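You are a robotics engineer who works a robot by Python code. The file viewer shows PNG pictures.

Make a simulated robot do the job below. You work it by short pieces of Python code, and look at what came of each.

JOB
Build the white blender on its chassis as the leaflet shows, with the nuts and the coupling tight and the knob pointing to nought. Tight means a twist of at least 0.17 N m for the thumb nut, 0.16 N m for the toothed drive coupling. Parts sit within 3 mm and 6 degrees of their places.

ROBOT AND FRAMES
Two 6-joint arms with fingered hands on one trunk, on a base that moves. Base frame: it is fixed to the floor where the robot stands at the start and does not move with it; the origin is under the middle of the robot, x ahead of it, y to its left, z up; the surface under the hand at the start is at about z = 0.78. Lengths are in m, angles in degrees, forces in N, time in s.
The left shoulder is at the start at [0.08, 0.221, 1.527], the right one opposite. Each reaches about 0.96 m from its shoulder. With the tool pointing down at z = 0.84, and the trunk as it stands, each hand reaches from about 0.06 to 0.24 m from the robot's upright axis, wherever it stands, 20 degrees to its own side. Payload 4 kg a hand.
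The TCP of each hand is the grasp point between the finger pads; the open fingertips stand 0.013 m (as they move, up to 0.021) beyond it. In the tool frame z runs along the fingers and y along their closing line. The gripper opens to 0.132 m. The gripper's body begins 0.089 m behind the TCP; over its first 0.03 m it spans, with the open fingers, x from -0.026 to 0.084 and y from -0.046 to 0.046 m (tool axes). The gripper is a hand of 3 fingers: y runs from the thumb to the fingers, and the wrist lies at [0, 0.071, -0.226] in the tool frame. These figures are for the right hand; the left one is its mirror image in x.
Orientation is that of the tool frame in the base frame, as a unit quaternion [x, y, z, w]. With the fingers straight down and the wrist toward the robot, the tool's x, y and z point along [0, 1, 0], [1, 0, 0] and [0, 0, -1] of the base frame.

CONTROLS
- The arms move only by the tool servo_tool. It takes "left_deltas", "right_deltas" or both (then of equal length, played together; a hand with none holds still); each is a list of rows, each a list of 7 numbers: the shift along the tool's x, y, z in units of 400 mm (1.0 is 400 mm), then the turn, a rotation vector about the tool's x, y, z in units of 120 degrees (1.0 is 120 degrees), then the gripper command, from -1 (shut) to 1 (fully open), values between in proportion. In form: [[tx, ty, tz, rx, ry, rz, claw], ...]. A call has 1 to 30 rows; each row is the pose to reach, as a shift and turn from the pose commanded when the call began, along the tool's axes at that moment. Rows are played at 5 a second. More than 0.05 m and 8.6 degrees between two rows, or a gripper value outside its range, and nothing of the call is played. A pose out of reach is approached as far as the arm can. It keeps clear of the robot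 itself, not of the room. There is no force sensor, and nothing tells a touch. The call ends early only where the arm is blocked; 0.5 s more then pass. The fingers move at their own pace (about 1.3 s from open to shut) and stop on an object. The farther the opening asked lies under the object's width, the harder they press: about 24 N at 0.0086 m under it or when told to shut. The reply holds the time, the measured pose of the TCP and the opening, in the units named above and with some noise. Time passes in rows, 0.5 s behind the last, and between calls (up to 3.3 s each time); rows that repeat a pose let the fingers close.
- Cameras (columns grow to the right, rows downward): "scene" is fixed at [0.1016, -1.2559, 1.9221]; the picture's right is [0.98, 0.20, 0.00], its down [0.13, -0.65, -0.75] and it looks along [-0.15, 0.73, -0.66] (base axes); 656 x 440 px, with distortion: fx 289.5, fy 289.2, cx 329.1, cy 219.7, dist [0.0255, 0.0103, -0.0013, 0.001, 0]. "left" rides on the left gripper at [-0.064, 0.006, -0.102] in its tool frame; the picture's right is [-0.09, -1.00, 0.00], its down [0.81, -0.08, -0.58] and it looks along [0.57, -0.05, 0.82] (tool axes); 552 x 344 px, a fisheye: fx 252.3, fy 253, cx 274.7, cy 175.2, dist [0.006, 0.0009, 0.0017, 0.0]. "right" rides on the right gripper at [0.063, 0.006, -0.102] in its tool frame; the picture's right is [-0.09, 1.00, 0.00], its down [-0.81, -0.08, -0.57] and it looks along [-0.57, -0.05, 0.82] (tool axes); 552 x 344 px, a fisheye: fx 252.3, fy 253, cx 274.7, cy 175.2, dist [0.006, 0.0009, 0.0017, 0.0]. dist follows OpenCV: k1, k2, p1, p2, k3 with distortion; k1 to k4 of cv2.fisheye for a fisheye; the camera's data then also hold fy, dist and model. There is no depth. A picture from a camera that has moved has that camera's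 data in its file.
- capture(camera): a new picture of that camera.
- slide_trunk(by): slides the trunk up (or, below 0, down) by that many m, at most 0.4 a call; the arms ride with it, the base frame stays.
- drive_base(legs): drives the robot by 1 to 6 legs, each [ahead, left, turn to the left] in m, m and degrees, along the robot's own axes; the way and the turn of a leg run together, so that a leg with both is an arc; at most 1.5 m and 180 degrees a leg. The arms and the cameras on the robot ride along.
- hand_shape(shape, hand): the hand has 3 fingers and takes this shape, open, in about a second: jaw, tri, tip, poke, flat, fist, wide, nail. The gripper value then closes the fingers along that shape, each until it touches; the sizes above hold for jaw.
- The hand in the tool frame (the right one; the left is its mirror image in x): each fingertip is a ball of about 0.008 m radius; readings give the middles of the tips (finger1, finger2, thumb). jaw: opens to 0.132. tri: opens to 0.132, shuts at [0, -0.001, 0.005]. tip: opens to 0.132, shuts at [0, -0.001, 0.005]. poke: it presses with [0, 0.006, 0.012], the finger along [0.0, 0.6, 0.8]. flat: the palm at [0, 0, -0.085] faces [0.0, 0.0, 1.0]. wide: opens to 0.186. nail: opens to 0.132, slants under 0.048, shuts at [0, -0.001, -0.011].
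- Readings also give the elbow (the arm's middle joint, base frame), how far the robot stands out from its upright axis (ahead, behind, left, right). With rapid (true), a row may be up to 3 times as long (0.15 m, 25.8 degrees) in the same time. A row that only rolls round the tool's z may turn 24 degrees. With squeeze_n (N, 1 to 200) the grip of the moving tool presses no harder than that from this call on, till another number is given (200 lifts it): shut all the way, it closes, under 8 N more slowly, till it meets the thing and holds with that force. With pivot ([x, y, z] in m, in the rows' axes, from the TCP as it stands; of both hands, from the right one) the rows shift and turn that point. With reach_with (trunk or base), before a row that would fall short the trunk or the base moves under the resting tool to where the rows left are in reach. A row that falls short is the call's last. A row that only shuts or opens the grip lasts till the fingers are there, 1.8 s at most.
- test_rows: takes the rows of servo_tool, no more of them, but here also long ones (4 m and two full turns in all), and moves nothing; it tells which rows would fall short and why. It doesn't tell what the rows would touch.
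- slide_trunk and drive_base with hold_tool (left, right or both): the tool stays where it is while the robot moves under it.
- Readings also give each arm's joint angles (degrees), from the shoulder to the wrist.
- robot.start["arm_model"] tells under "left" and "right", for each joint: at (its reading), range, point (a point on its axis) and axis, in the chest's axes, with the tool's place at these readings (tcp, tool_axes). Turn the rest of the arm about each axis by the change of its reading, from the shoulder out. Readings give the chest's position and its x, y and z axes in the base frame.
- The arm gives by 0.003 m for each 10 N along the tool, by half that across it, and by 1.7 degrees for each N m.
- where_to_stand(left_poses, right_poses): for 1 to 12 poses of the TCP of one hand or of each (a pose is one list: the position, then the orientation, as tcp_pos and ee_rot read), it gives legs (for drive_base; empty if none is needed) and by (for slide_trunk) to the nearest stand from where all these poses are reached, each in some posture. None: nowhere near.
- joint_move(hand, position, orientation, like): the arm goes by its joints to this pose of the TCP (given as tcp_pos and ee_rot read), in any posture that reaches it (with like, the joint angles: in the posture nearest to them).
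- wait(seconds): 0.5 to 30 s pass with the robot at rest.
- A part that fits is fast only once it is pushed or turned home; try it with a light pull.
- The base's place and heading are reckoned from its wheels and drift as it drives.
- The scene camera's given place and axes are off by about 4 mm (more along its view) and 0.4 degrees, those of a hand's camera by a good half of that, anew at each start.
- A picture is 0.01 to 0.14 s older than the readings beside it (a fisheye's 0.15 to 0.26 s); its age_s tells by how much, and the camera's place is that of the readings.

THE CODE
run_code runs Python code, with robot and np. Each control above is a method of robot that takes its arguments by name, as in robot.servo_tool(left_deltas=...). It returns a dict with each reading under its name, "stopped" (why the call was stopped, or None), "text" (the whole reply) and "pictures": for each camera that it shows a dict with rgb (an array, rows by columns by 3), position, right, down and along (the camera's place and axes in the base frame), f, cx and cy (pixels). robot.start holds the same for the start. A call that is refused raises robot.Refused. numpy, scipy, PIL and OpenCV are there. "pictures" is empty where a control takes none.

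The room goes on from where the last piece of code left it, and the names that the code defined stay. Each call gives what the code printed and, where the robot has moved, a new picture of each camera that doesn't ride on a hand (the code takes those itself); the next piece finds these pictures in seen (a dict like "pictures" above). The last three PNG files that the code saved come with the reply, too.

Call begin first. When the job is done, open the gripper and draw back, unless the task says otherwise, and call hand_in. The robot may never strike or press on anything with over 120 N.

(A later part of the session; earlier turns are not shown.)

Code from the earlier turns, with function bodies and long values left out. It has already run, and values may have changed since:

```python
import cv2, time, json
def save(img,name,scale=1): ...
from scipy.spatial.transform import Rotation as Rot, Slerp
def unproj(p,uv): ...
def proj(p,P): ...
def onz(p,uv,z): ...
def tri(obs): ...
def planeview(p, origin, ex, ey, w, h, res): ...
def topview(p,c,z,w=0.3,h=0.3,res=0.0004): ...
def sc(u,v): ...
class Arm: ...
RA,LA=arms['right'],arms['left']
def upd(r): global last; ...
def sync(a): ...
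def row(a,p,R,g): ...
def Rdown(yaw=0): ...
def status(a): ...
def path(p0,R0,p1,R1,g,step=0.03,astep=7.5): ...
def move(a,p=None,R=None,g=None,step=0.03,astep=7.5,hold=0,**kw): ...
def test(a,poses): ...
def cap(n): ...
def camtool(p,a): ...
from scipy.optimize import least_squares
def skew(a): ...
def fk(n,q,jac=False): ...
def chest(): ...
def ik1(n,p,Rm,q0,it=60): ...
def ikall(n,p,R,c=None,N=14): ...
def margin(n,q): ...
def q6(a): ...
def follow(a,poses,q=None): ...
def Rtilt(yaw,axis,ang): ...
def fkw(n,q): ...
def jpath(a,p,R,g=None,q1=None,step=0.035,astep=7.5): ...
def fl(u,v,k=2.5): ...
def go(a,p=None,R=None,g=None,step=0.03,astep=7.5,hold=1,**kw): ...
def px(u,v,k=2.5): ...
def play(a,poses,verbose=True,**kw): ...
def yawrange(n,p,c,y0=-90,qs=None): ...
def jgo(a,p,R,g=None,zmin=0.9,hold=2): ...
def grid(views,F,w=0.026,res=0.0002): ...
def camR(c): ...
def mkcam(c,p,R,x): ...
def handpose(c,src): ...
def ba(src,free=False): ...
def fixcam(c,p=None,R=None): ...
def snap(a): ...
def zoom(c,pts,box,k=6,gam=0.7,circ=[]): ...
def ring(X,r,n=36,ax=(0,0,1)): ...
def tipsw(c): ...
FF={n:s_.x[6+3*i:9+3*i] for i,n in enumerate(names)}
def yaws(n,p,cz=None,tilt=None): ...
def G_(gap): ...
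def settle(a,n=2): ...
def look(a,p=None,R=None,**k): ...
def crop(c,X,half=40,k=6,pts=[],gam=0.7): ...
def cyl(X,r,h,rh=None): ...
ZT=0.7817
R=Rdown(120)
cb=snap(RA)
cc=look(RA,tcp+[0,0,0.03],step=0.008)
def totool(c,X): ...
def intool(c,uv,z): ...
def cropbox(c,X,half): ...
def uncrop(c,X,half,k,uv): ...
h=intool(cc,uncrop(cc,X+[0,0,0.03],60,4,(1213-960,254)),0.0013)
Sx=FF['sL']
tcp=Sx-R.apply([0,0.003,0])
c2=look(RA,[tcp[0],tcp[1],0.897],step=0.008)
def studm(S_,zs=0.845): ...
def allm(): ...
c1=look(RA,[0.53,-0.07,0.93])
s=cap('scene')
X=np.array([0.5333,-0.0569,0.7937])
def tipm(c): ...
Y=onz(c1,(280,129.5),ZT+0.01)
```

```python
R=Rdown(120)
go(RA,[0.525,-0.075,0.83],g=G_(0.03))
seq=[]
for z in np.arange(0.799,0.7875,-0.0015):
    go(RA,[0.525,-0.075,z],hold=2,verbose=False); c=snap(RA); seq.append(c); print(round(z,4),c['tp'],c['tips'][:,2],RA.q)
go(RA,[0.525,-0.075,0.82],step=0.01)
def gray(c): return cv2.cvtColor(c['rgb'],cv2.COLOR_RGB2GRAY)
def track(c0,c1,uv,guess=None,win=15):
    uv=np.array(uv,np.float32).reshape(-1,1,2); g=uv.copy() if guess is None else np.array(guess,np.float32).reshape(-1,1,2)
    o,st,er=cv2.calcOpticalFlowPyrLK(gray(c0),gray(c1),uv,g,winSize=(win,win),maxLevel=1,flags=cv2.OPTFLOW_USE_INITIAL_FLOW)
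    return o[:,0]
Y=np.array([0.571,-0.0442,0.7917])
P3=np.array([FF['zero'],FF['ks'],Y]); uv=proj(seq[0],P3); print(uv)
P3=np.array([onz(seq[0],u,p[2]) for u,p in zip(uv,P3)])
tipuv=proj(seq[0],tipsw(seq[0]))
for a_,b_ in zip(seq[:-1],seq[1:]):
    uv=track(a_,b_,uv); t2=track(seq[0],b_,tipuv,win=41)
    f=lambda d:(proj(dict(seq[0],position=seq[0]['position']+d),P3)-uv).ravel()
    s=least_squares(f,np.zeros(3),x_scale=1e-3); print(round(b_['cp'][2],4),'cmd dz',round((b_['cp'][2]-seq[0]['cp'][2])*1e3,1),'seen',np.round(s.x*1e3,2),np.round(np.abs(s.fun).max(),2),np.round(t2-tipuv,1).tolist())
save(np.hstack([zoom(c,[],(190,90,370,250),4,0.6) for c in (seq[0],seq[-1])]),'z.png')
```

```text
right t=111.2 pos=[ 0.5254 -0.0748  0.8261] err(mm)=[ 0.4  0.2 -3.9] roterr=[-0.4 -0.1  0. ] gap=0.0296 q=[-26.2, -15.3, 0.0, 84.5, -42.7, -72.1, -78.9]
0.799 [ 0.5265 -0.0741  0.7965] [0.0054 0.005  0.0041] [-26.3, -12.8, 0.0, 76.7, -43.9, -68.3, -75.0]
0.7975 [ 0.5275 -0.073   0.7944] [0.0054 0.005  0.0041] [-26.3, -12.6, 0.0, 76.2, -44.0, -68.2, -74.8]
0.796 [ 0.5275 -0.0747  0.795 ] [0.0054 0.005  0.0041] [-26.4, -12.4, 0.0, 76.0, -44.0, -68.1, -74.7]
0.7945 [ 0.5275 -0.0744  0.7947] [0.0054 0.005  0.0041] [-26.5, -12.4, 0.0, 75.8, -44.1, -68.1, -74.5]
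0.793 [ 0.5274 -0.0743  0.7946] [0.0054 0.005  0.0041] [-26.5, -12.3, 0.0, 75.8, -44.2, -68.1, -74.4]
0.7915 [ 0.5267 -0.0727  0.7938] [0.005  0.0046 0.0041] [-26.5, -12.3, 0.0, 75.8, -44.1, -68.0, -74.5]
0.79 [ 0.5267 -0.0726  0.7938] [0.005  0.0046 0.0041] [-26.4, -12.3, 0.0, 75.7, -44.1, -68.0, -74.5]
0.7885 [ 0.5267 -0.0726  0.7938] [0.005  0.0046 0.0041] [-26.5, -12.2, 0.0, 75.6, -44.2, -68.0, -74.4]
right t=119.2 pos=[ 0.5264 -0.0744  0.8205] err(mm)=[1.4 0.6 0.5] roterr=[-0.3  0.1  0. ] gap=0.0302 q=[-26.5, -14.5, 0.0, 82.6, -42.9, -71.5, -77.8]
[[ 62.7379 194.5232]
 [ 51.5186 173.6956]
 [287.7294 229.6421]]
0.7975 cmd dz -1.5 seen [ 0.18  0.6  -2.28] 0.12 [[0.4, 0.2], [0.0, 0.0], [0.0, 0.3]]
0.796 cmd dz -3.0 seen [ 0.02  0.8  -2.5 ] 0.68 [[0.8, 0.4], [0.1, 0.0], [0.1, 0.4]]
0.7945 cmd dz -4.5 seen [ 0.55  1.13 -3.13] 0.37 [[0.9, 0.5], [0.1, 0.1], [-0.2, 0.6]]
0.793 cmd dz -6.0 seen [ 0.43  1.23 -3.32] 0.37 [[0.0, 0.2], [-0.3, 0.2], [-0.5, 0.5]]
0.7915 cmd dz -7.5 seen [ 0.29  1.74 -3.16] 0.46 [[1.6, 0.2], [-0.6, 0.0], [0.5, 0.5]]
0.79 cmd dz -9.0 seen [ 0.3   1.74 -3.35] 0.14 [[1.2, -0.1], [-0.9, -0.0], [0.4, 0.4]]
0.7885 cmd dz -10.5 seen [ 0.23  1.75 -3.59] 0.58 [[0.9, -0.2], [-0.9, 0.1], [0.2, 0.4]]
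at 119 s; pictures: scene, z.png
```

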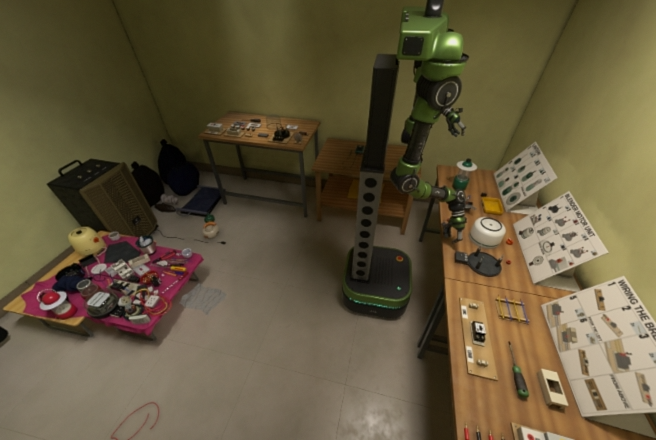

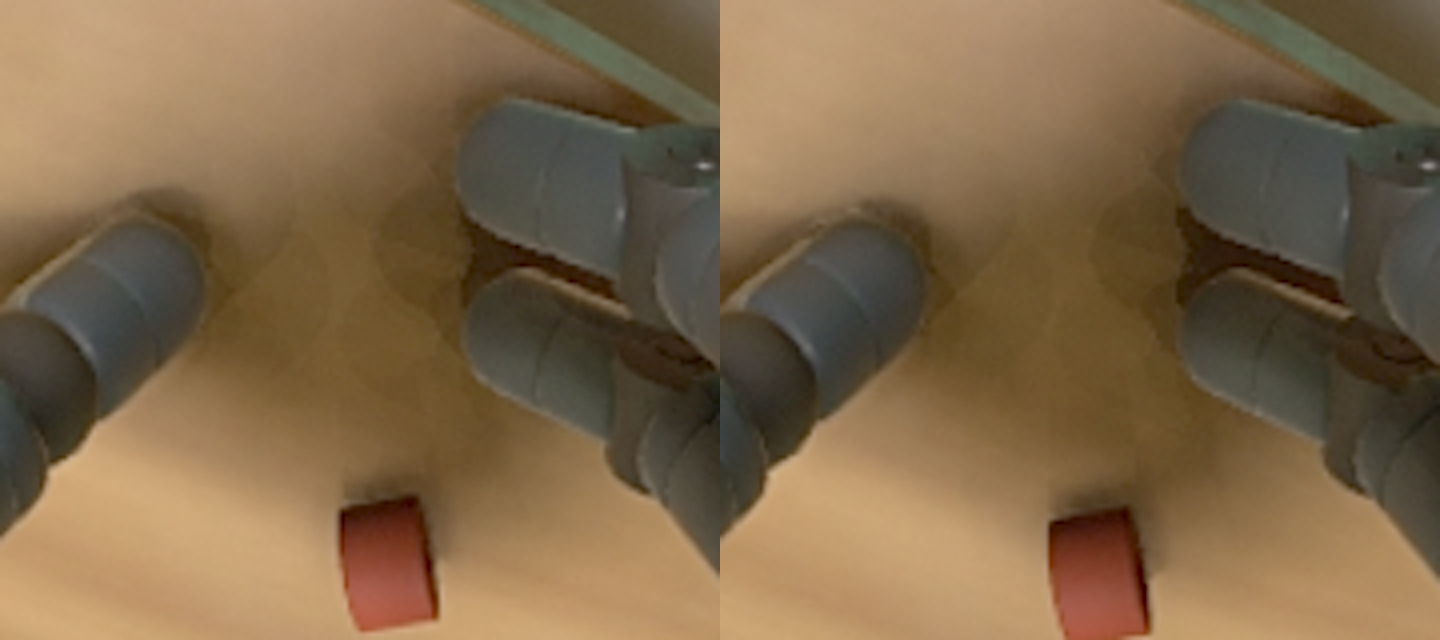

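```python
go(RA,[0.55,-0.06,0.85],g=G_(0.06))
c1=look(RA,[0.60,-0.03,0.85],Rdown(120))
save(np.hstack([topview(c,Y,Y[2],0.08,0.08,0.00016) for c in (c1,seq[0])]),'z.png')
```

```text
right t=120.0 pos=[ 0.5536 -0.0587  0.8493] err(mm)=[ 3.6  1.3 -0.7] roterr=[-0.3 -0.1  0. ] gap=0.0594 q=[-26.8, -12.3, 0.0, 86.1, -41.7, -75.9, -81.6]
right t=121.3 pos=[ 0.6033 -0.0279  0.8514] err(mm)=[3.3 2.1 1.4] roterr=[-0.3  0.1  0. ] gap=0.0595 q=[-27.5, -3.7, 0.0, 78.2, -41.5, -76.9, -81.6]
at 121 s; pictures: scene, z.png
```

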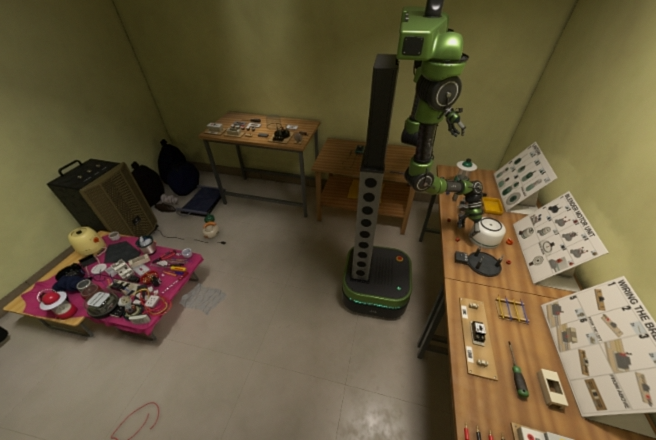

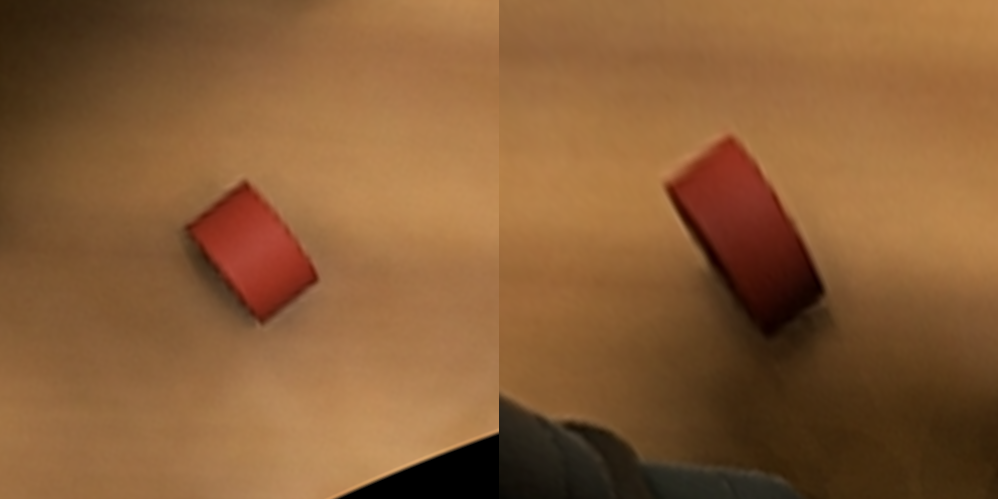

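```python
Y=np.array([0.5707,-0.0446,0.7917]); R=Rdown(128.7); ey=R.apply([0,1,0])
t0=Y+ey*(0.038-0.022); t0[2]=0.803
go(RA,t0+[0,0,0.035],R); c1=look(RA,t0,step=0.008)
go(RA,t0+ey*0.0235,step=0.002,hold=3); c2=snap(RA)
c3=look(RA,t0+ey*0.02+[0,0,0.04],step=0.008)
save(np.hstack([zoom(c,[],(150,80,390,240),2,0.7) for c in (c1,c2,c3)]),'z.png')
```

```text
right t=122.5 pos=[ 0.563  -0.0295  0.8389] err(mm)=[2.3 2.6 0.9] roterr=[-0.4  0.1  0.1] gap=0.0595 q=[-30.6, -9.9, 0.0, 82.2, -42.4, -71.6, -84.4]
right t=124.1 pos=[ 0.5625 -0.0295  0.804 ] err(mm)=[1.8 2.6 1. ] roterr=[-0.4  0.1  0.1] gap=0.0595 q=[-30.7, -7.2, 0.0, 72.9, -44.1, -66.9, -79.5]
right t=127.2 pos=[ 0.5488 -0.0114  0.8034] err(mm)=[2.8 2.4 0.4] roterr=[-0.4  0.1  0.1] gap=0.0595 q=[-35.4, -7.4, 0.0, 73.0, -43.4, -69.9, -76.1]
right t=129.1 pos=[ 0.5502 -0.0148  0.8412] err(mm)=[ 2.   1.7 -1.8] roterr=[-0.4  0.1  0.1] gap=0.0595 q=[-34.7, -10.5, 0.0, 83.1, -41.9, -74.6, -81.6]
at 129 s; pictures: scene, z.png
```

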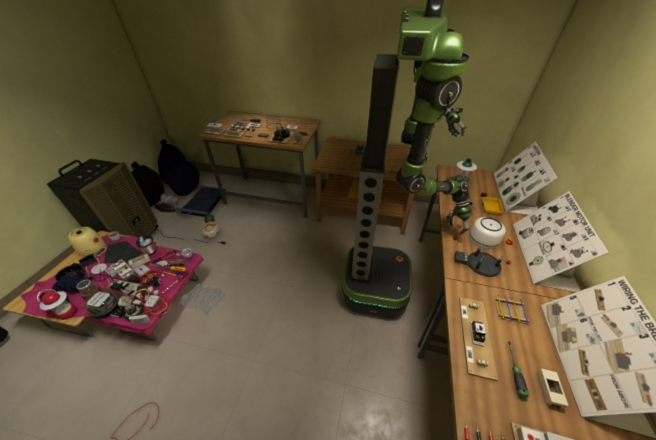

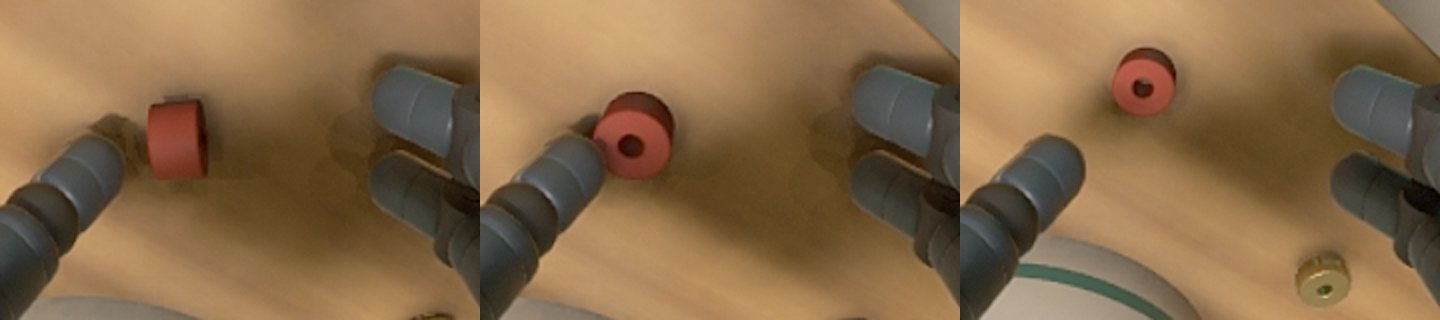

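```python
def holecen(c,X,r=0.0055,res=0.0001):
    # centre of the dark hole in a top face, from a rectified patch; iterated
    X=np.array(X,float)
    for it in range(4):
        im=topview(c,X,X[2],0.024,0.024,res).astype(float); g=im[...,0]; n=g.shape[0]
        yy,xx=(np.mgrid[:n,:n]-n/2)*res; rr=np.hypot(xx,yy); m=rr<r
        hi=np.median(g[(rr>r*0.85)&(rr<r*1.2)]); lo=np.percentile(g[m],5)
        w=(g<(hi+lo)/2+0.15*(hi-lo))&m
        pts=np.c_[xx[w],yy[w]].astype(np.float32); hull=cv2.convexHull(pts*1e4); M=cv2.moments(hull)
        dx,dy=M['m10']/M['m00']/1e4,M['m01']/M['m00']/1e4
        X=X+[-dy,-dx,0]
    return X,np.sqrt(M['m00']/np.pi)/1e4
X=onz(c3,(150+(1143-960)/2,80+88/2),0.7937); X,rh=holecen(c3,X); print(X,rh)
R=Rdown(120)
tcp=X-R.apply([0,0.0022,0]); tcp[2]=0.805
go(RA,tcp+[0,0,0.02],R,g=G_(0.03)); c=look(RA,tcp,step=0.008)
X,rh=holecen(c,X); print(X,rh)
tcp=X-R.apply([-0.001,0.0022,0]); tcp[2]=0.7935
ca=look(RA,tcp,step=0.004); print(totool(ca,holecen(ca,X)[0]))
play(RA,[(RA.p,RA.R,-1)]*3,squeeze_n=5)
settle(RA); cb=snap(RA); print(RA.tips)
cs=[look(RA,tcp+[0,0,0.008],step=0.004)]; print(RA.tips)
for i in range(3):
    upd(robot.wait(seconds=3)); cs.append(snap(RA)); print(RA.gap)
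save(np.vstack([np.hstack([zoom(c,[],(235,115,325,205),5,0.55) for c in row_]) for row_ in ([ca,cb,cs[0]],cs[1:])]),'z.png')
```

```text
[ 0.5618 -0.0322  0.7937] 0.003611694785112614
right t=130.3 pos=[ 0.5642 -0.0324  0.8242] err(mm)=[ 1.3  1.7 -0.8] roterr=[-0.2 -0.1 -0.1] gap=0.0322 q=[-30.3, -7.1, 0.0, 76.7, -41.9, -75.0, -76.0]
right t=131.7 pos=[ 0.5648 -0.0318  0.8041] err(mm)=[ 1.9  2.3 -0.9] roterr=[-0.2 -0.1  0. ] gap=0.0289 q=[-30.3, -5.5, 0.0, 71.5, -42.6, -72.3, -73.6]
[ 0.56   -0.031   0.7937] 0.004379652266554777
right t=132.9 pos=[ 0.5617 -0.0325  0.7951] err(mm)=[1.5 0.9 1.6] roterr=[-0.3 -0.1  0. ] gap=0.0291 q=[-30.6, -4.9, 0.0, 68.9, -43.1, -71.0, -71.8]
[ 0.0002  0.0008 -0.0002]
right t=134.1 pos=[ 0.562  -0.0324  0.7955] err(mm)=[1.8 1.  2. ] roterr=[-0.4 -0.2  0. ] gap=0.0084 q=[-30.7, -4.9, 0.0, 68.9, -43.3, -71.2, -71.7]
[[ 0.0122  0.0118  0.0059]
 [-0.012   0.0118  0.0055]
 [-0.0001 -0.015   0.004 ]]
right t=136.0 pos=[ 0.5623 -0.0327  0.8024] err(mm)=[2.1 0.7 0.9] roterr=[-0.4  0.  -0.1] gap=0.0101 q=[-30.5, -5.6, 0.0, 70.9, -42.7, -72.1, -73.0]
[[ 0.0122  0.0118  0.0059]
 [-0.012   0.0118  0.0055]
 [ 0.     -0.0143  0.0041]]
0.0097
0.0097
0.0097
at 145 s; pictures: scene, z.png
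```

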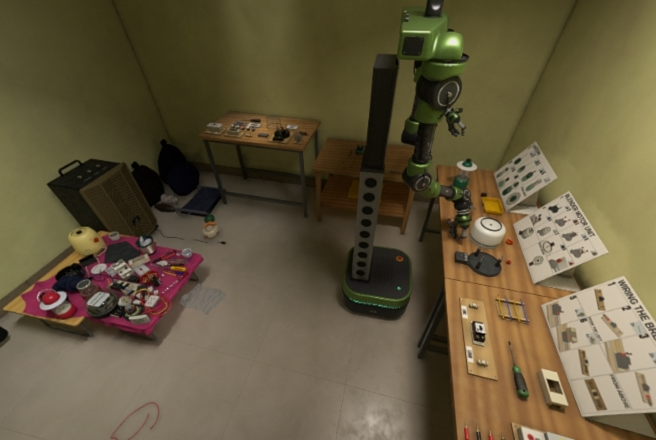

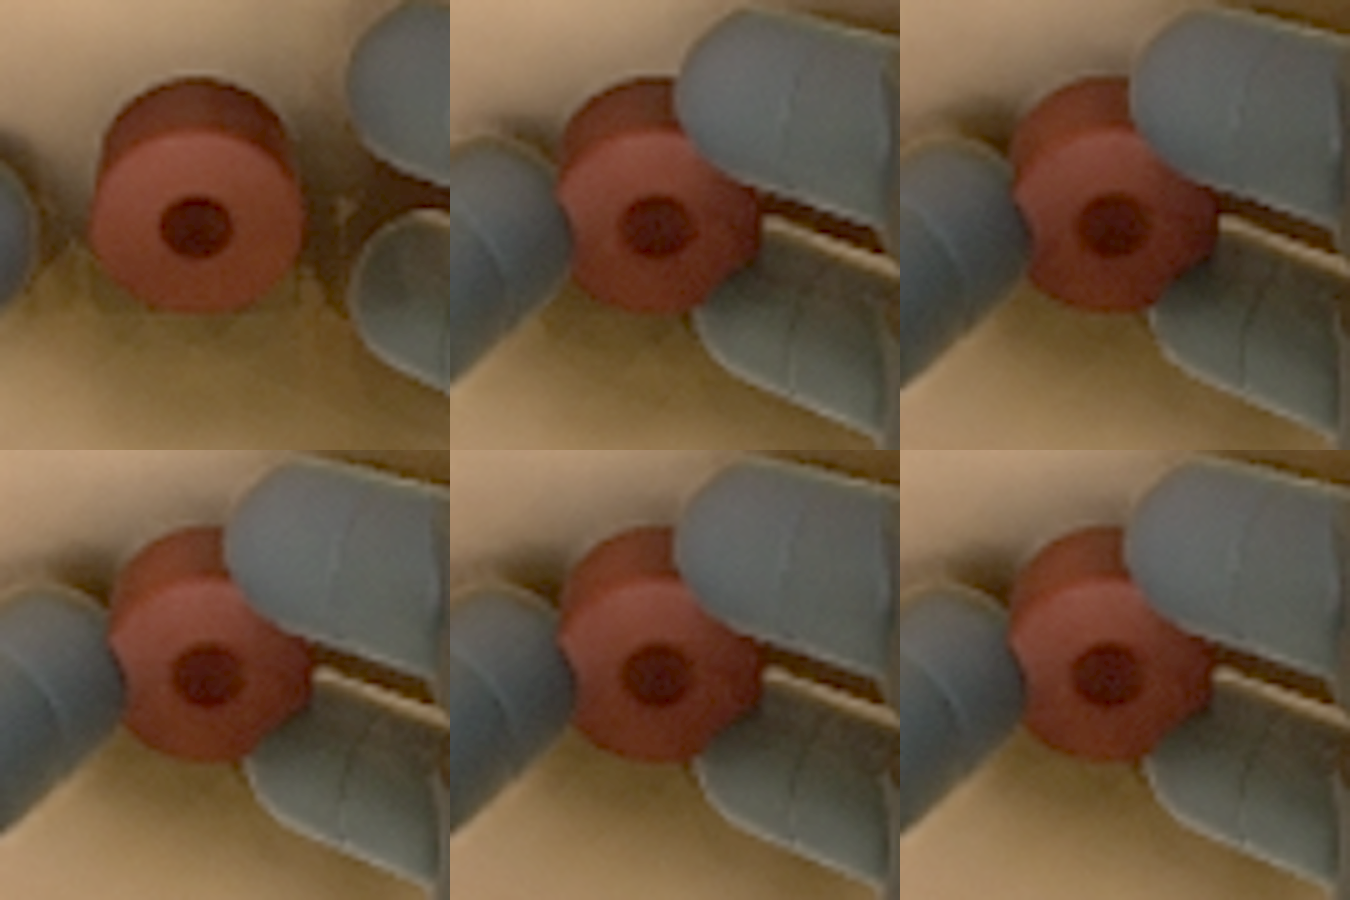

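```python
def epath(p0,R0,p1,R1,g,step=0.008,astep=4.0,ramp=3):
    p0=np.asarray(p0,float);p1=np.asarray(p1,float); rv=(R0.inv()*R1).as_rotvec()
    L=max(np.linalg.norm(p1-p0)/step,np.degrees(np.linalg.norm(rv))/astep,1e-6)
    n=1
    while True:
        w=np.minimum(1,np.minimum(np.arange(1,n+1),np.arange(n,0,-1))/ramp)
        if w.sum()>=L: break
        n+=1
    f=np.cumsum(w)/w.sum()
    return [(p0+(p1-p0)*k,R0*Rot.from_rotvec(rv*k),g) for k in f]
def slow(a,p=None,R=None,g=None,step=0.008,astep=4.0,hold=1,**kw):
    p=a.p if p is None else p; R=a.R if R is None else R; g=a.g if g is None else g
    ps=epath(a.p,a.R,p,R,g,step,astep); f=follow(a,ps)
    if f[0]!='ok': print('NOT MOVED',f); return False
    return play(a,ps+[ps[-1]]*hold,**kw)
def slook(a,p=None,R=None,**k):
    return snap(a) if slow(a,p,R,hold=2,**k) else None
def hand(c,k=4): return zoom(c,[],(235,115,325,205),k,0.55)
cs=[]
cs.append(slook(RA,RA.p+[0,0,0.02],step=0.005))
cs.append(slook(RA,RA.p+[0,0,-0.02],step=0.005))
cs.append(slook(RA,RA.p+[0,0,0.03],step=0.008))
cs.append(slook(RA,RA.p+[0.01,-0.03,0],step=0.008))
save(np.hstack([hand(c) for c in cs]),'z.png')
```

```text
right t=146.9 pos=[ 0.562  -0.0311  0.8209] err(mm)=[ 1.8  2.3 -0.6] roterr=[-0.3 -0.1 -0.1] gap=0.0097 q=[-30.6, -7.2, 0.0, 76.3, -41.9, -74.8, -75.5]
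right t=148.8 pos=[ 0.5621 -0.0309  0.8014] err(mm)=[ 1.9  2.5 -0.1] roterr=[-0.4  0.  -0.1] gap=0.0091 q=[-30.5, -5.5, 0.0, 70.9, -42.7, -72.1, -73.0]
right t=150.5 pos=[ 0.5632 -0.0325  0.8314] err(mm)=[ 3.   0.9 -0.1] roterr=[-0.4  0.  -0.1] gap=0.0091 q=[-30.4, -7.9, 0.0, 78.9, -41.7, -76.1, -76.9]
right t=152.3 pos=[ 0.5732 -0.0611  0.8315] err(mm)=[3.  2.3 0. ] roterr=[-0.4  0.  -0.1] gap=0.0091 q=[-24.5, -8.6, 0.0, 79.4, -42.4, -72.3, -81.1]
at 152 s; pictures: scene, z.png
```

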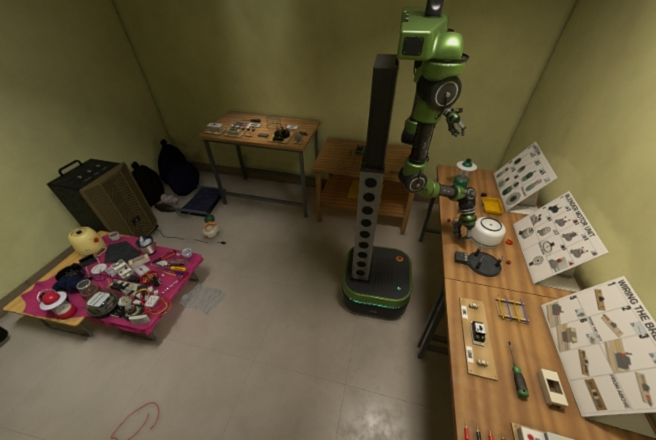

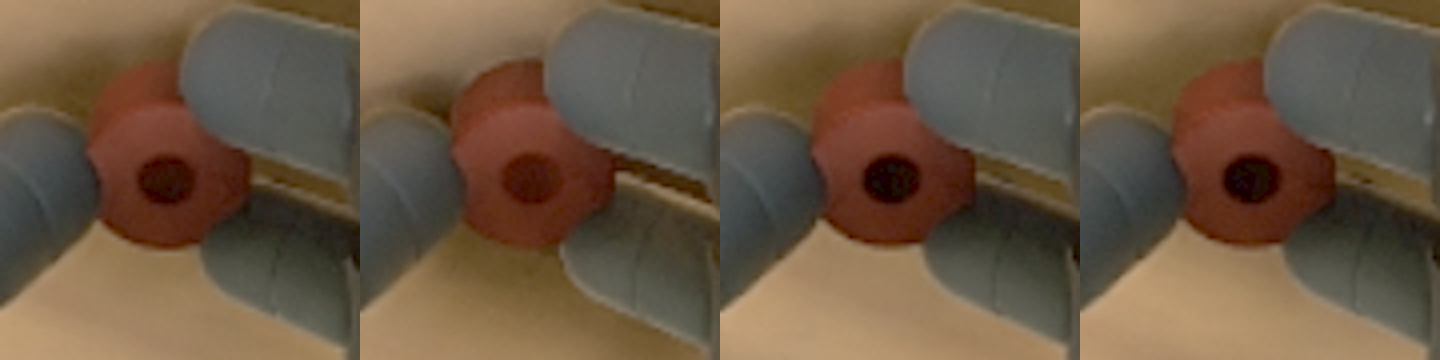

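```python
slow(RA,[RA.p[0],RA.p[1],0.7945],step=0.005)
play(RA,[(RA.p,RA.R,G_(0.03))]*3)
c=look(RA,RA.p+[0,0,0.03],step=0.008)
X,rh=holecen(c,RA.p*[1,1,0]+R.apply([0,0.002,0])+[0,0,0.7937]); print(X,rh)
go(RA,RA.p+[0,0,0.02])
r=robot.hand_shape(shape='nail',hand='right'); upd(r); RA.g=1.0
play(RA,[(RA.p,RA.R,G_(0.032))]*3); print(RA.tips)
tcp=X-R.apply([-0.001,0.0022,0]); tcp[2]=0.795
c=look(RA,tcp,step=0.008); print(totool(c,holecen(c,X)[0]))
save(zoom(c,[],(130,60,430,280),4,0.55),'z.png')
```

```text
right t=154.6 pos=[ 0.5728 -0.0613  0.7942] err(mm)=[ 2.6  2.1 -0.3] roterr=[-0.4 -0.1 -0.1] gap=0.0084 q=[-24.6, -5.7, 0.0, 69.7, -44.2, -67.4, -76.1]
right t=156.6 pos=[ 0.5725 -0.0606  0.7948] err(mm)=[2.3 2.8 0.3] roterr=[-0.2 -0.1 -0.1] gap=0.0294 q=[-24.5, -5.7, 0.0, 69.6, -44.1, -67.2, -76.2]
right t=158.2 pos=[ 0.5727 -0.0605  0.825 ] err(mm)=[2.5 2.9 0.5] roterr=[-0.4  0.  -0.1] gap=0.0303 q=[-24.5, -8.2, 0.0, 77.9, -42.7, -71.4, -80.3]
[ 0.5703 -0.06    0.7937] 0.00400216858083783
right t=159.1 pos=[ 0.5712 -0.0626  0.845 ] err(mm)=[1.  0.8 0.5] roterr=[-0.4  0.  -0.1] gap=0.0303 q=[-24.3, -9.9, 0.0, 83.2, -41.9, -74.0, -83.1]
right t=162.6 pos=[ 0.5714 -0.0625  0.845 ] err(mm)=[1.2 0.9 0.5] roterr=[-0.4  0.  -0.1] gap=0.0308 q=[-24.3, -9.9, 0.0, 83.2, -41.9, -74.0, -83.1]
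[[ 0.0114  0.0241 -0.0101]
 [-0.0118  0.0237 -0.0102]
 [ 0.0007 -0.0247 -0.0124]]
right t=164.7 pos=[ 0.5725 -0.0606  0.796 ] err(mm)=[1.9 1.8 1. ] roterr=[-0.3 -0.1 -0.1] gap=0.0307 q=[-24.6, -5.7, 0.0, 69.9, -44.1, -67.4, -76.2]
[-0.0005  0.0024  0.0013]
at 165 s; pictures: scene, z.png
```

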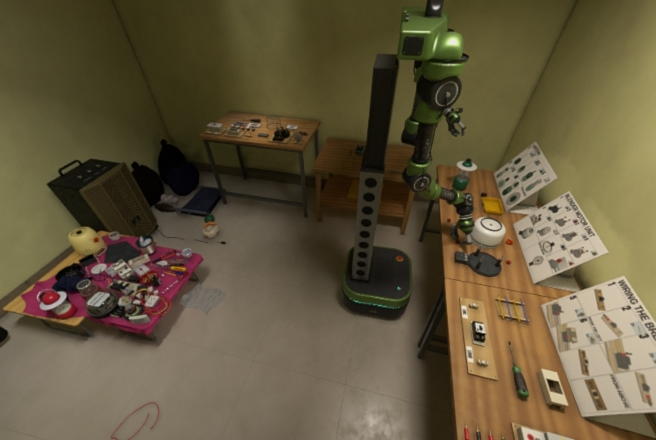

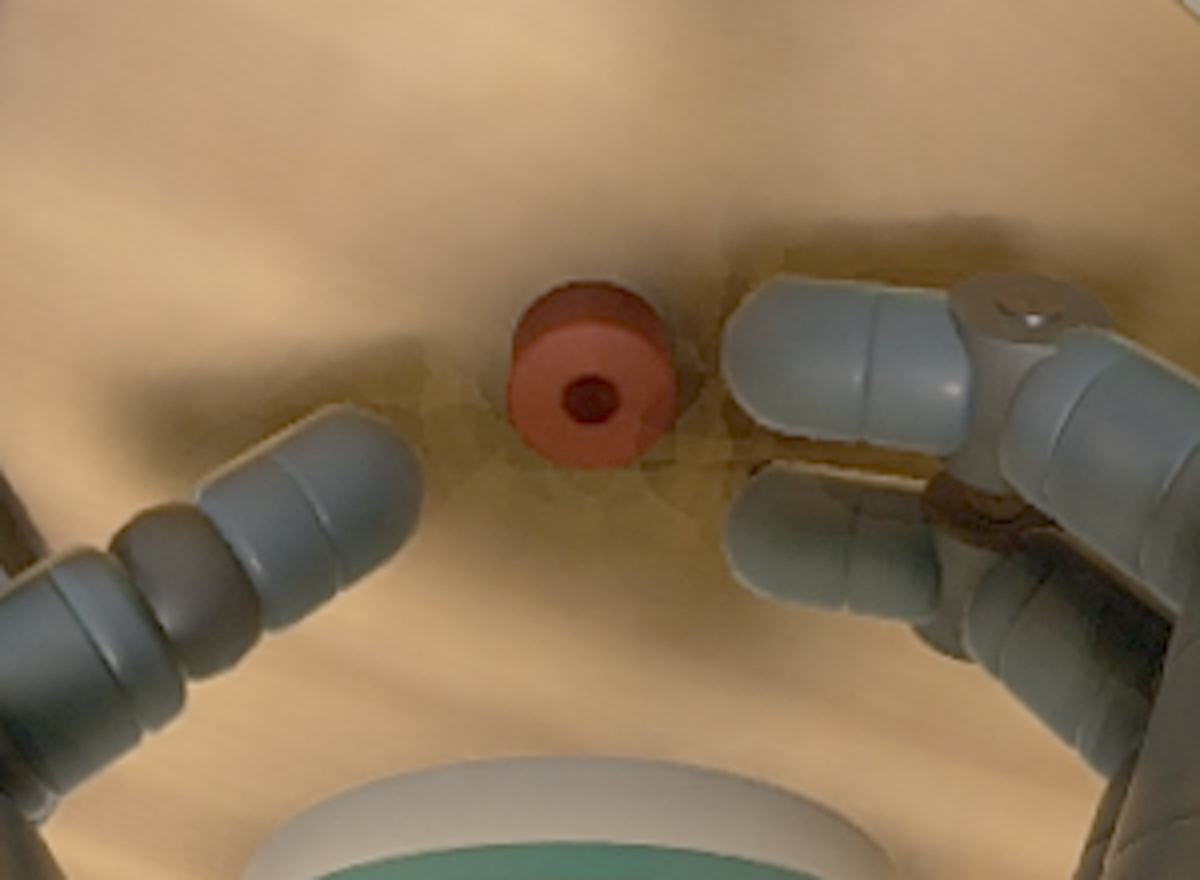

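```python
for z in (0.784,0.781,0.779,0.7775):
    go(RA,[RA.p[0],RA.p[1],z],step=0.004,hold=2)
ca=snap(RA)
play(RA,[(RA.p,RA.R,-1)]*3,squeeze_n=5); settle(RA); cb=snap(RA); print(RA.tips)
cs=[ca,cb]
cs.append(slook(RA,RA.p+[0,0,0.008],step=0.004)); print(RA.tips)
cs.append(slook(RA,RA.p+[0,0,0.02],step=0.005))
cs.append(slook(RA,RA.p+[0,0,-0.02],step=0.005))
cs.append(slook(RA,RA.p+[0,0,0.03],step=0.008)); print(RA.tips)
save(np.vstack([np.hstack([zoom(c,[],(230,125,330,225),4,0.55) for c in row_]) for row_ in (cs[:3],cs[3:])]),'z.png')
```

```text
right t=165.9 pos=[ 0.5738 -0.0604  0.7842] err(mm)=[3.2 2.  0.2] roterr=[-0.4  0.  -0.1] gap=0.0307 q=[-24.6, -4.4, 0.0, 66.2, -44.8, -65.8, -74.5]
right t=166.5 pos=[ 0.5745 -0.0604  0.7811] err(mm)=[3.9 2.  0.1] roterr=[-0.4  0.  -0.1] gap=0.0307 q=[-24.6, -4.1, 0.0, 65.3, -45.0, -65.4, -74.0]
right t=167.2 pos=[ 0.5741 -0.0596  0.7785] err(mm)=[ 3.5  2.8 -0.5] roterr=[-0.3 -0.1 -0.1] gap=0.0307 q=[-24.7, -3.9, 0.0, 64.7, -45.1, -65.2, -73.6]
right t=167.9 pos=[ 0.5741 -0.0596  0.7781] err(mm)=[3.5 2.8 0.6] roterr=[-0.2 -0.1 -0.3] gap=0.0312 q=[-24.8, -3.8, 0.0, 64.5, -45.3, -65.2, -73.4]
right t=169.5 pos=[ 0.5734 -0.0593  0.7783] err(mm)=[2.8 3.1 0.8] roterr=[-0.3  0.1 -0.1] gap=0.0112 q=[-24.7, -3.7, 0.0, 64.4, -45.1, -65.1, -73.5]
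[[ 0.0121  0.0128 -0.01  ]
 [-0.0121  0.0109 -0.0112]
 [-0.0001 -0.0148 -0.0119]]
right t=171.5 pos=[ 0.5717 -0.061   0.7855] err(mm)=[1.1 1.4 0. ] roterr=[-0.3  0.1 -0.1] gap=0.0112 q=[-24.7, -4.7, 0.0, 66.9, -44.6, -66.2, -74.7]
[[ 0.0121  0.0128 -0.01  ]
 [-0.0121  0.0109 -0.0112]
 [-0.0001 -0.0148 -0.0119]]
right t=173.4 pos=[ 0.5733 -0.0615  0.805 ] err(mm)=[ 2.7  0.9 -0.5] roterr=[-0.3  0.1 -0.1] gap=0.0111 q=[-24.6, -6.6, 0.0, 72.6, -43.6, -68.9, -77.7]
right t=175.4 pos=[ 0.573  -0.0602  0.7845] err(mm)=[ 2.4  2.2 -1. ] roterr=[-0.3  0.1 -0.1] gap=0.0111 q=[-24.6, -4.5, 0.0, 66.7, -44.7, -66.0, -74.7]
right t=177.0 pos=[ 0.5731 -0.0594  0.8141] err(mm)=[ 2.5  3.  -1.4] roterr=[-0.3  0.1 -0.1] gap=0.0111 q=[-24.7, -7.3, 0.0, 75.2, -43.1, -70.2, -78.9]
[[ 0.0121  0.0128 -0.01  ]
 [-0.0121  0.0109 -0.0112]
 [-0.0001 -0.0148 -0.0119]]
at 177 s; pictures: scene, z.png
```

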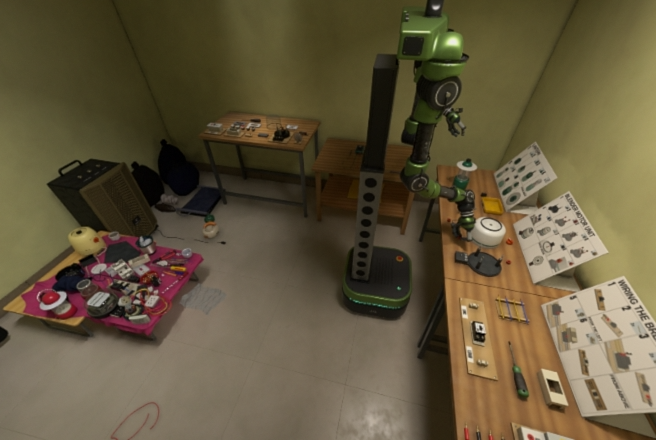

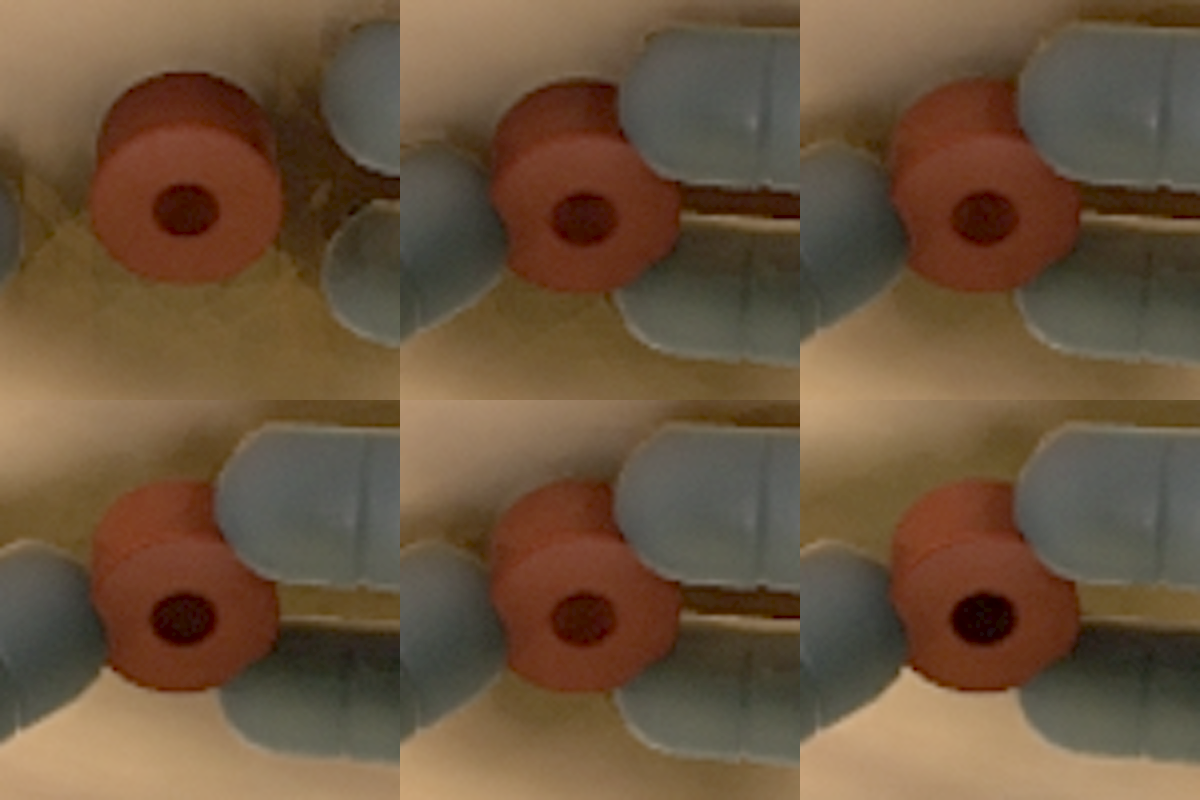

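```python
c=cs[-1]
def holetool(c,z,xy=(0,0.0015)):
    X=c['cp']+c['cR'].apply([xy[0],xy[1],z]); X,rh=holecen(c,X); return totool(c,X),rh
for z in (-0.0145,-0.0155,-0.0165): print(holetool(c,z))
H=holetool(c,-0.0155)[0]
slow(RA,[RA.p[0],RA.p[1],0.90])
Sx=FF['sL']; tcp=Sx-R.apply([0,H[1],0])
c1=slook(RA,[tcp[0],tcp[1],0.90])
c2=slook(RA,[tcp[0],tcp[1],0.881],step=0.004)
ZS=0.845
def studm(S_,zs=None): 
    zs=ZS if zs is None else zs
    return [(ring(S_,0.0025,12),(0,255,0)),(ring([S_[0],S_[1],zs],0.007,24),(0,255,255))]
save(np.vstack([zoom(c,allm(),(90,0,340,210),4) for c in (c1,c2)]),'z.png')
print(holetool(c2,-0.0155))
```

```text
(array([-0.0003,  0.0015, -0.0145]), np.float64(0.003616758877613235))
(array([ 0.0004,  0.0016, -0.0155]), np.float64(0.0035747098323362886))
(array([ 0.0011,  0.0016, -0.0165]), np.float64(0.003528779214577352))
right t=180.0 pos=[ 0.5738 -0.0588  0.8996] err(mm)=[ 3.2  3.6 -0.4] roterr=[-0.3  0.1 -0.1] gap=0.0107 q=[-24.8, -12.1, 0.0, 94.9, -40.6, -81.4, -89.1]
right t=183.8 pos=[ 0.6477 -0.1466  0.9005] err(mm)=[1.6 2.2 0.5] roterr=[-0.1  0.1 -0.1] gap=0.0109 q=[-5.9, -4.8, 0.0, 88.0, -39.0, -69.7, -104.2]
right t=185.7 pos=[ 0.6479 -0.1465  0.8813] err(mm)=[1.8 2.3 0.3] roterr=[-0.3  0.1 -0.1] gap=0.0121 q=[-6.0, -4.0, 0.0, 83.8, -39.9, -67.1, -101.8]
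(array([-0.0001,  0.0019, -0.0155]), np.float64(0.0035474471700463516))
at 186 s; pictures: scene, z.png
```

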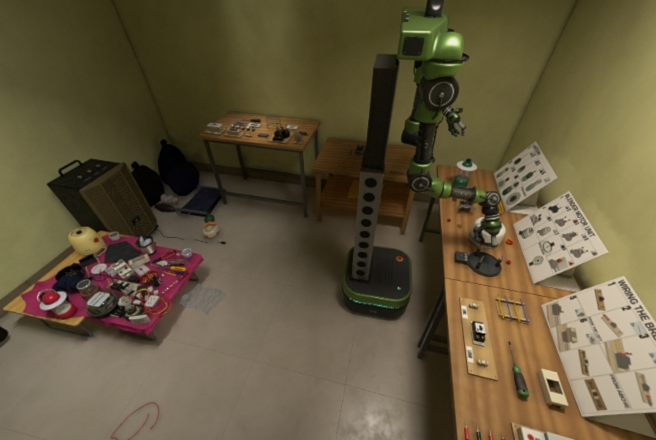

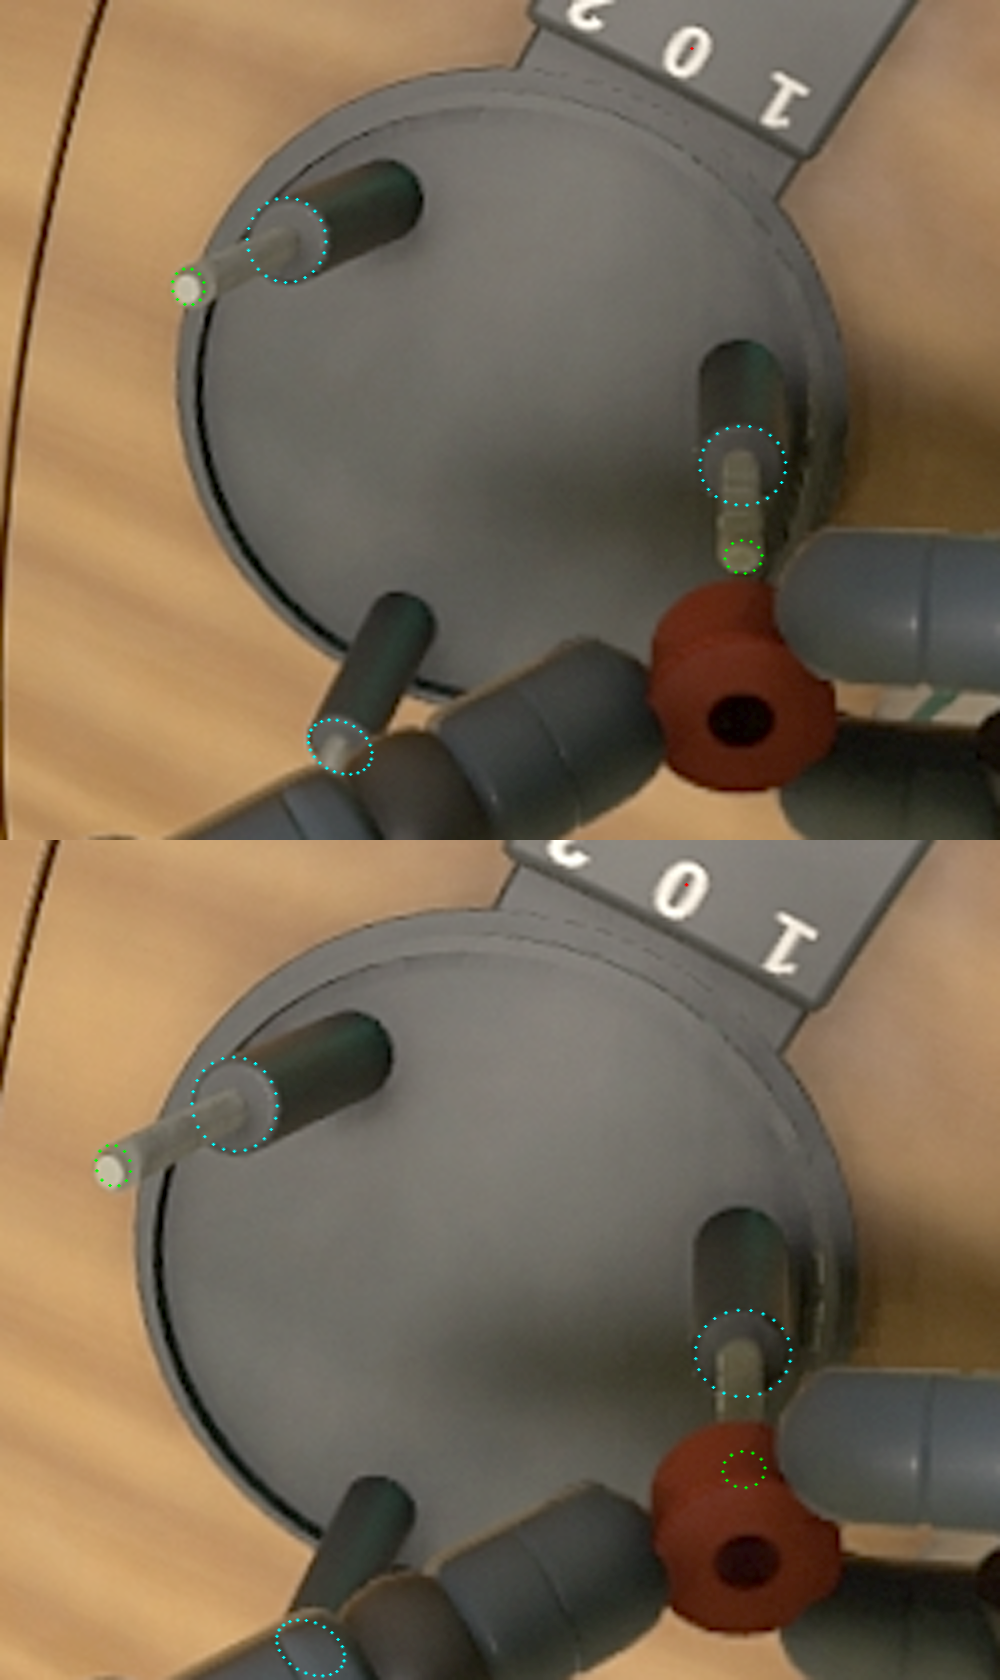

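```python
p0=RA.p+R.apply([-0.0004,-0.0007,0])
cs=[]
for z in (0.878,0.873,0.869):
    cs.append(slook(RA,[p0[0],p0[1],z],step=0.002)); print(holetool(cs[-1],-0.0155))
save(np.hstack([zoom(c,studm(FF['sL']),(225,95,335,215),4,0.55) for c in cs]),'z.png')
```

```text
right t=187.0 pos=[ 0.6487 -0.1474  0.8771] err(mm)=[ 1.9  1.8 -0.9] roterr=[-0.3  0.1 -0.1] gap=0.0121 q=[-5.9, -3.7, 0.0, 83.0, -40.1, -66.6, -101.5]
(array([-0.0001,  0.0019, -0.0155]), np.float64(0.003551930800262387))
right t=188.5 pos=[ 0.6495 -0.1481  0.8732] err(mm)=[2.7 1.1 0.2] roterr=[-0.3  0.1 -0.1] gap=0.0111 q=[-5.8, -3.5, 0.0, 82.0, -40.3, -66.0, -101.0]
(array([ 0.0001,  0.0014, -0.0155]), np.float64(0.0035762677808750666))
right t=190.0 pos=[ 0.6496 -0.147   0.8703] err(mm)=[2.8 2.2 1.3] roterr=[-0.3  0.1 -0.1] gap=0.0105 q=[-5.8, -3.3, 0.0, 81.2, -40.5, -65.5, -100.5]
(array([ 0.0001,  0.0016, -0.0155]), np.float64(0.0035283281761830493))
at 190 s; pictures: scene, z.png
```

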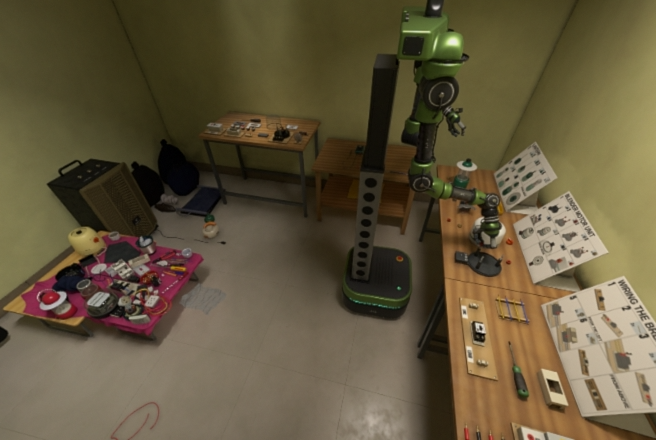

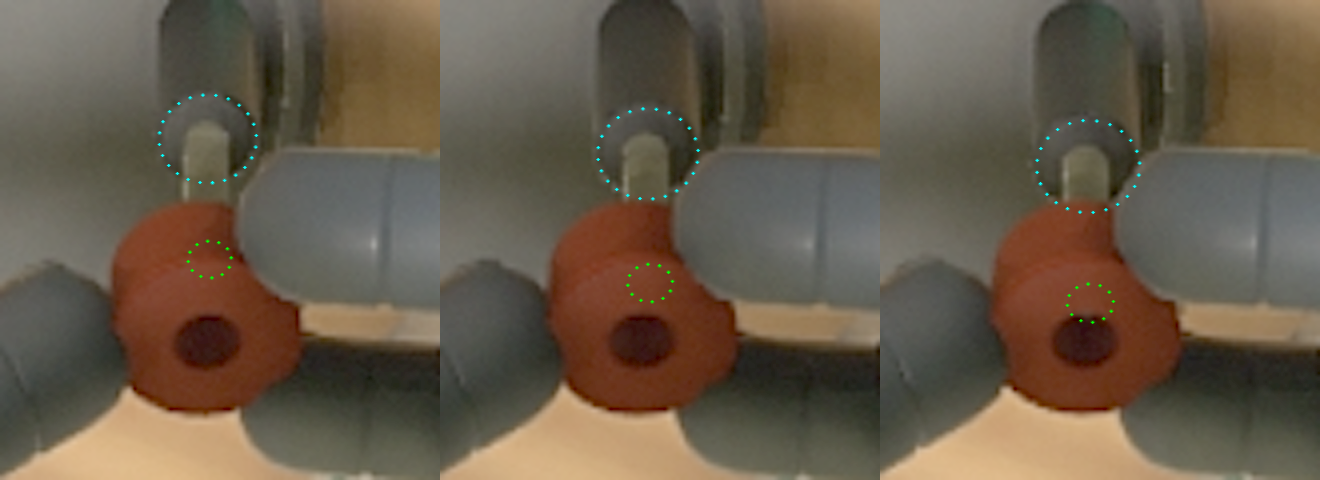

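```python
cs=[]
for z in (0.86,0.847,0.8405):
    cs.append(slook(RA,[p0[0],p0[1],z],step=0.003)); print(RA.tips)
save(np.hstack([zoom(c,studm(FF['sL']),(225,110,335,230),4,0.55) for c in cs]),'z.png')
```

```text
right t=191.7 pos=[ 0.6496 -0.1467  0.8589] err(mm)=[ 2.8  2.5 -1.1] roterr=[-0.3  0.1 -0.1] gap=0.0105 q=[-5.9, -2.8, 0.0, 79.0, -41.0, -64.3, -99.3]
[[ 0.0119  0.0132 -0.0109]
 [-0.0119  0.0113 -0.011 ]
 [ 0.0003 -0.0144 -0.0121]]
right t=193.9 pos=[ 0.6491 -0.1473  0.8476] err(mm)=[2.3 1.9 0.6] roterr=[-0.3  0.1 -0.1] gap=0.0106 q=[-5.8, -1.9, 0.0, 75.6, -41.8, -62.4, -97.5]
[[ 0.0119  0.0132 -0.0109]
 [-0.0119  0.0113 -0.011 ]
 [ 0.0003 -0.0144 -0.0121]]
right t=195.3 pos=[ 0.6497 -0.147   0.8413] err(mm)=[2.9 2.2 0.8] roterr=[-0.3  0.1 -0.1] gap=0.0106 q=[-5.9, -1.5, 0.0, 74.1, -42.2, -61.6, -96.6]
[[ 0.0119  0.0132 -0.0109]
 [-0.0119  0.0113 -0.011 ]
 [ 0.0003 -0.0144 -0.0121]]
at 195 s; pictures: scene, z.png
```

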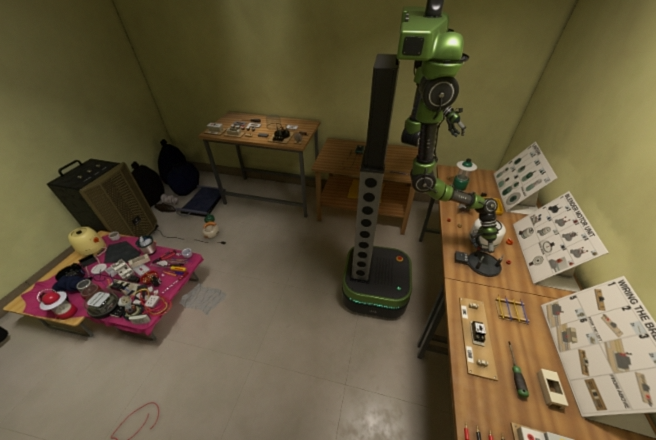

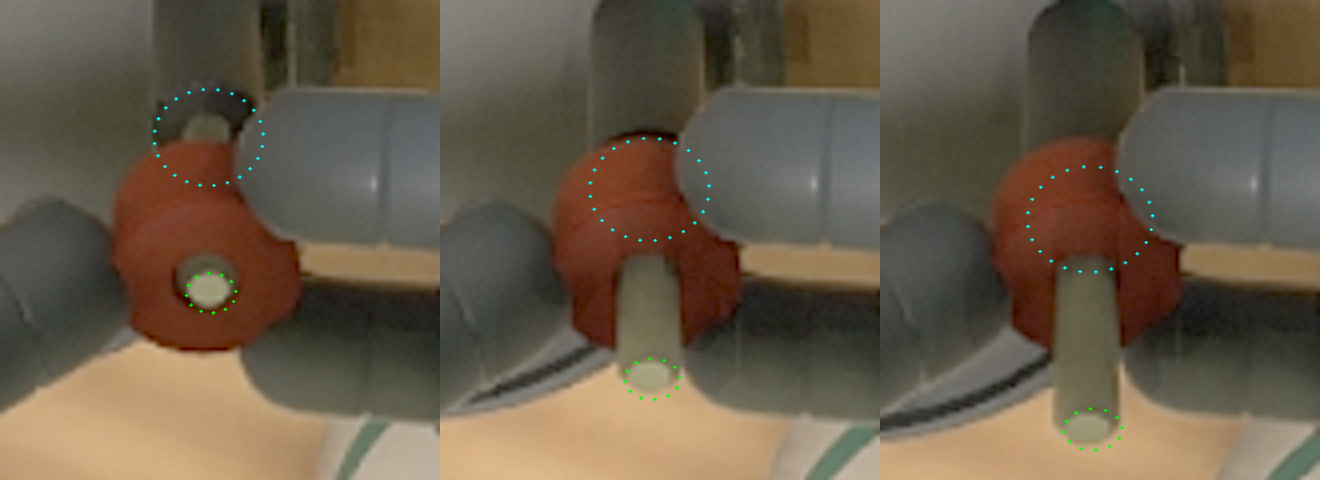

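```python
c1=slook(RA,[p0[0],p0[1],0.838],step=0.0015); print(RA.tips)
play(RA,[(RA.p,RA.R,G_(0.032))]*3); settle(RA); c2=snap(RA)
c3=look(RA,[p0[0],p0[1],0.90],step=0.012)
save(np.hstack([zoom(c,studm(FF['sL']),(225,110,335,230),4,0.55) for c in (c1,c2)]+[zoom(c3,studm(FF['sL']),(225,60,335,180),4,0.55)]),'z.png')
```

```text
right t=196.6 pos=[ 0.6487 -0.1467  0.8395] err(mm)=[1.9 2.5 1.5] roterr=[-0.3  0.1 -0.1] gap=0.0111 q=[-5.9, -1.4, 0.0, 73.7, -42.3, -61.4, -96.4]
[[ 0.0119  0.0132 -0.0109]
 [-0.0119  0.0113 -0.011 ]
 [-0.0003 -0.0155 -0.0123]]
right t=198.2 pos=[ 0.6491 -0.1466  0.8374] err(mm)=[ 2.3  2.6 -0.6] roterr=[-0.3  0.1 -0.1] gap=0.0323 q=[-5.9, -1.4, 0.0, 73.5, -42.4, -61.3, -96.2]
right t=200.6 pos=[ 0.6479 -0.1463  0.898 ] err(mm)=[ 1.1  2.9 -2. ] roterr=[-0.3  0.1 -0.1] gap=0.0323 q=[-6.0, -4.6, 0.0, 87.6, -39.1, -69.6, -103.9]
at 201 s; pictures: scene, z.png
```

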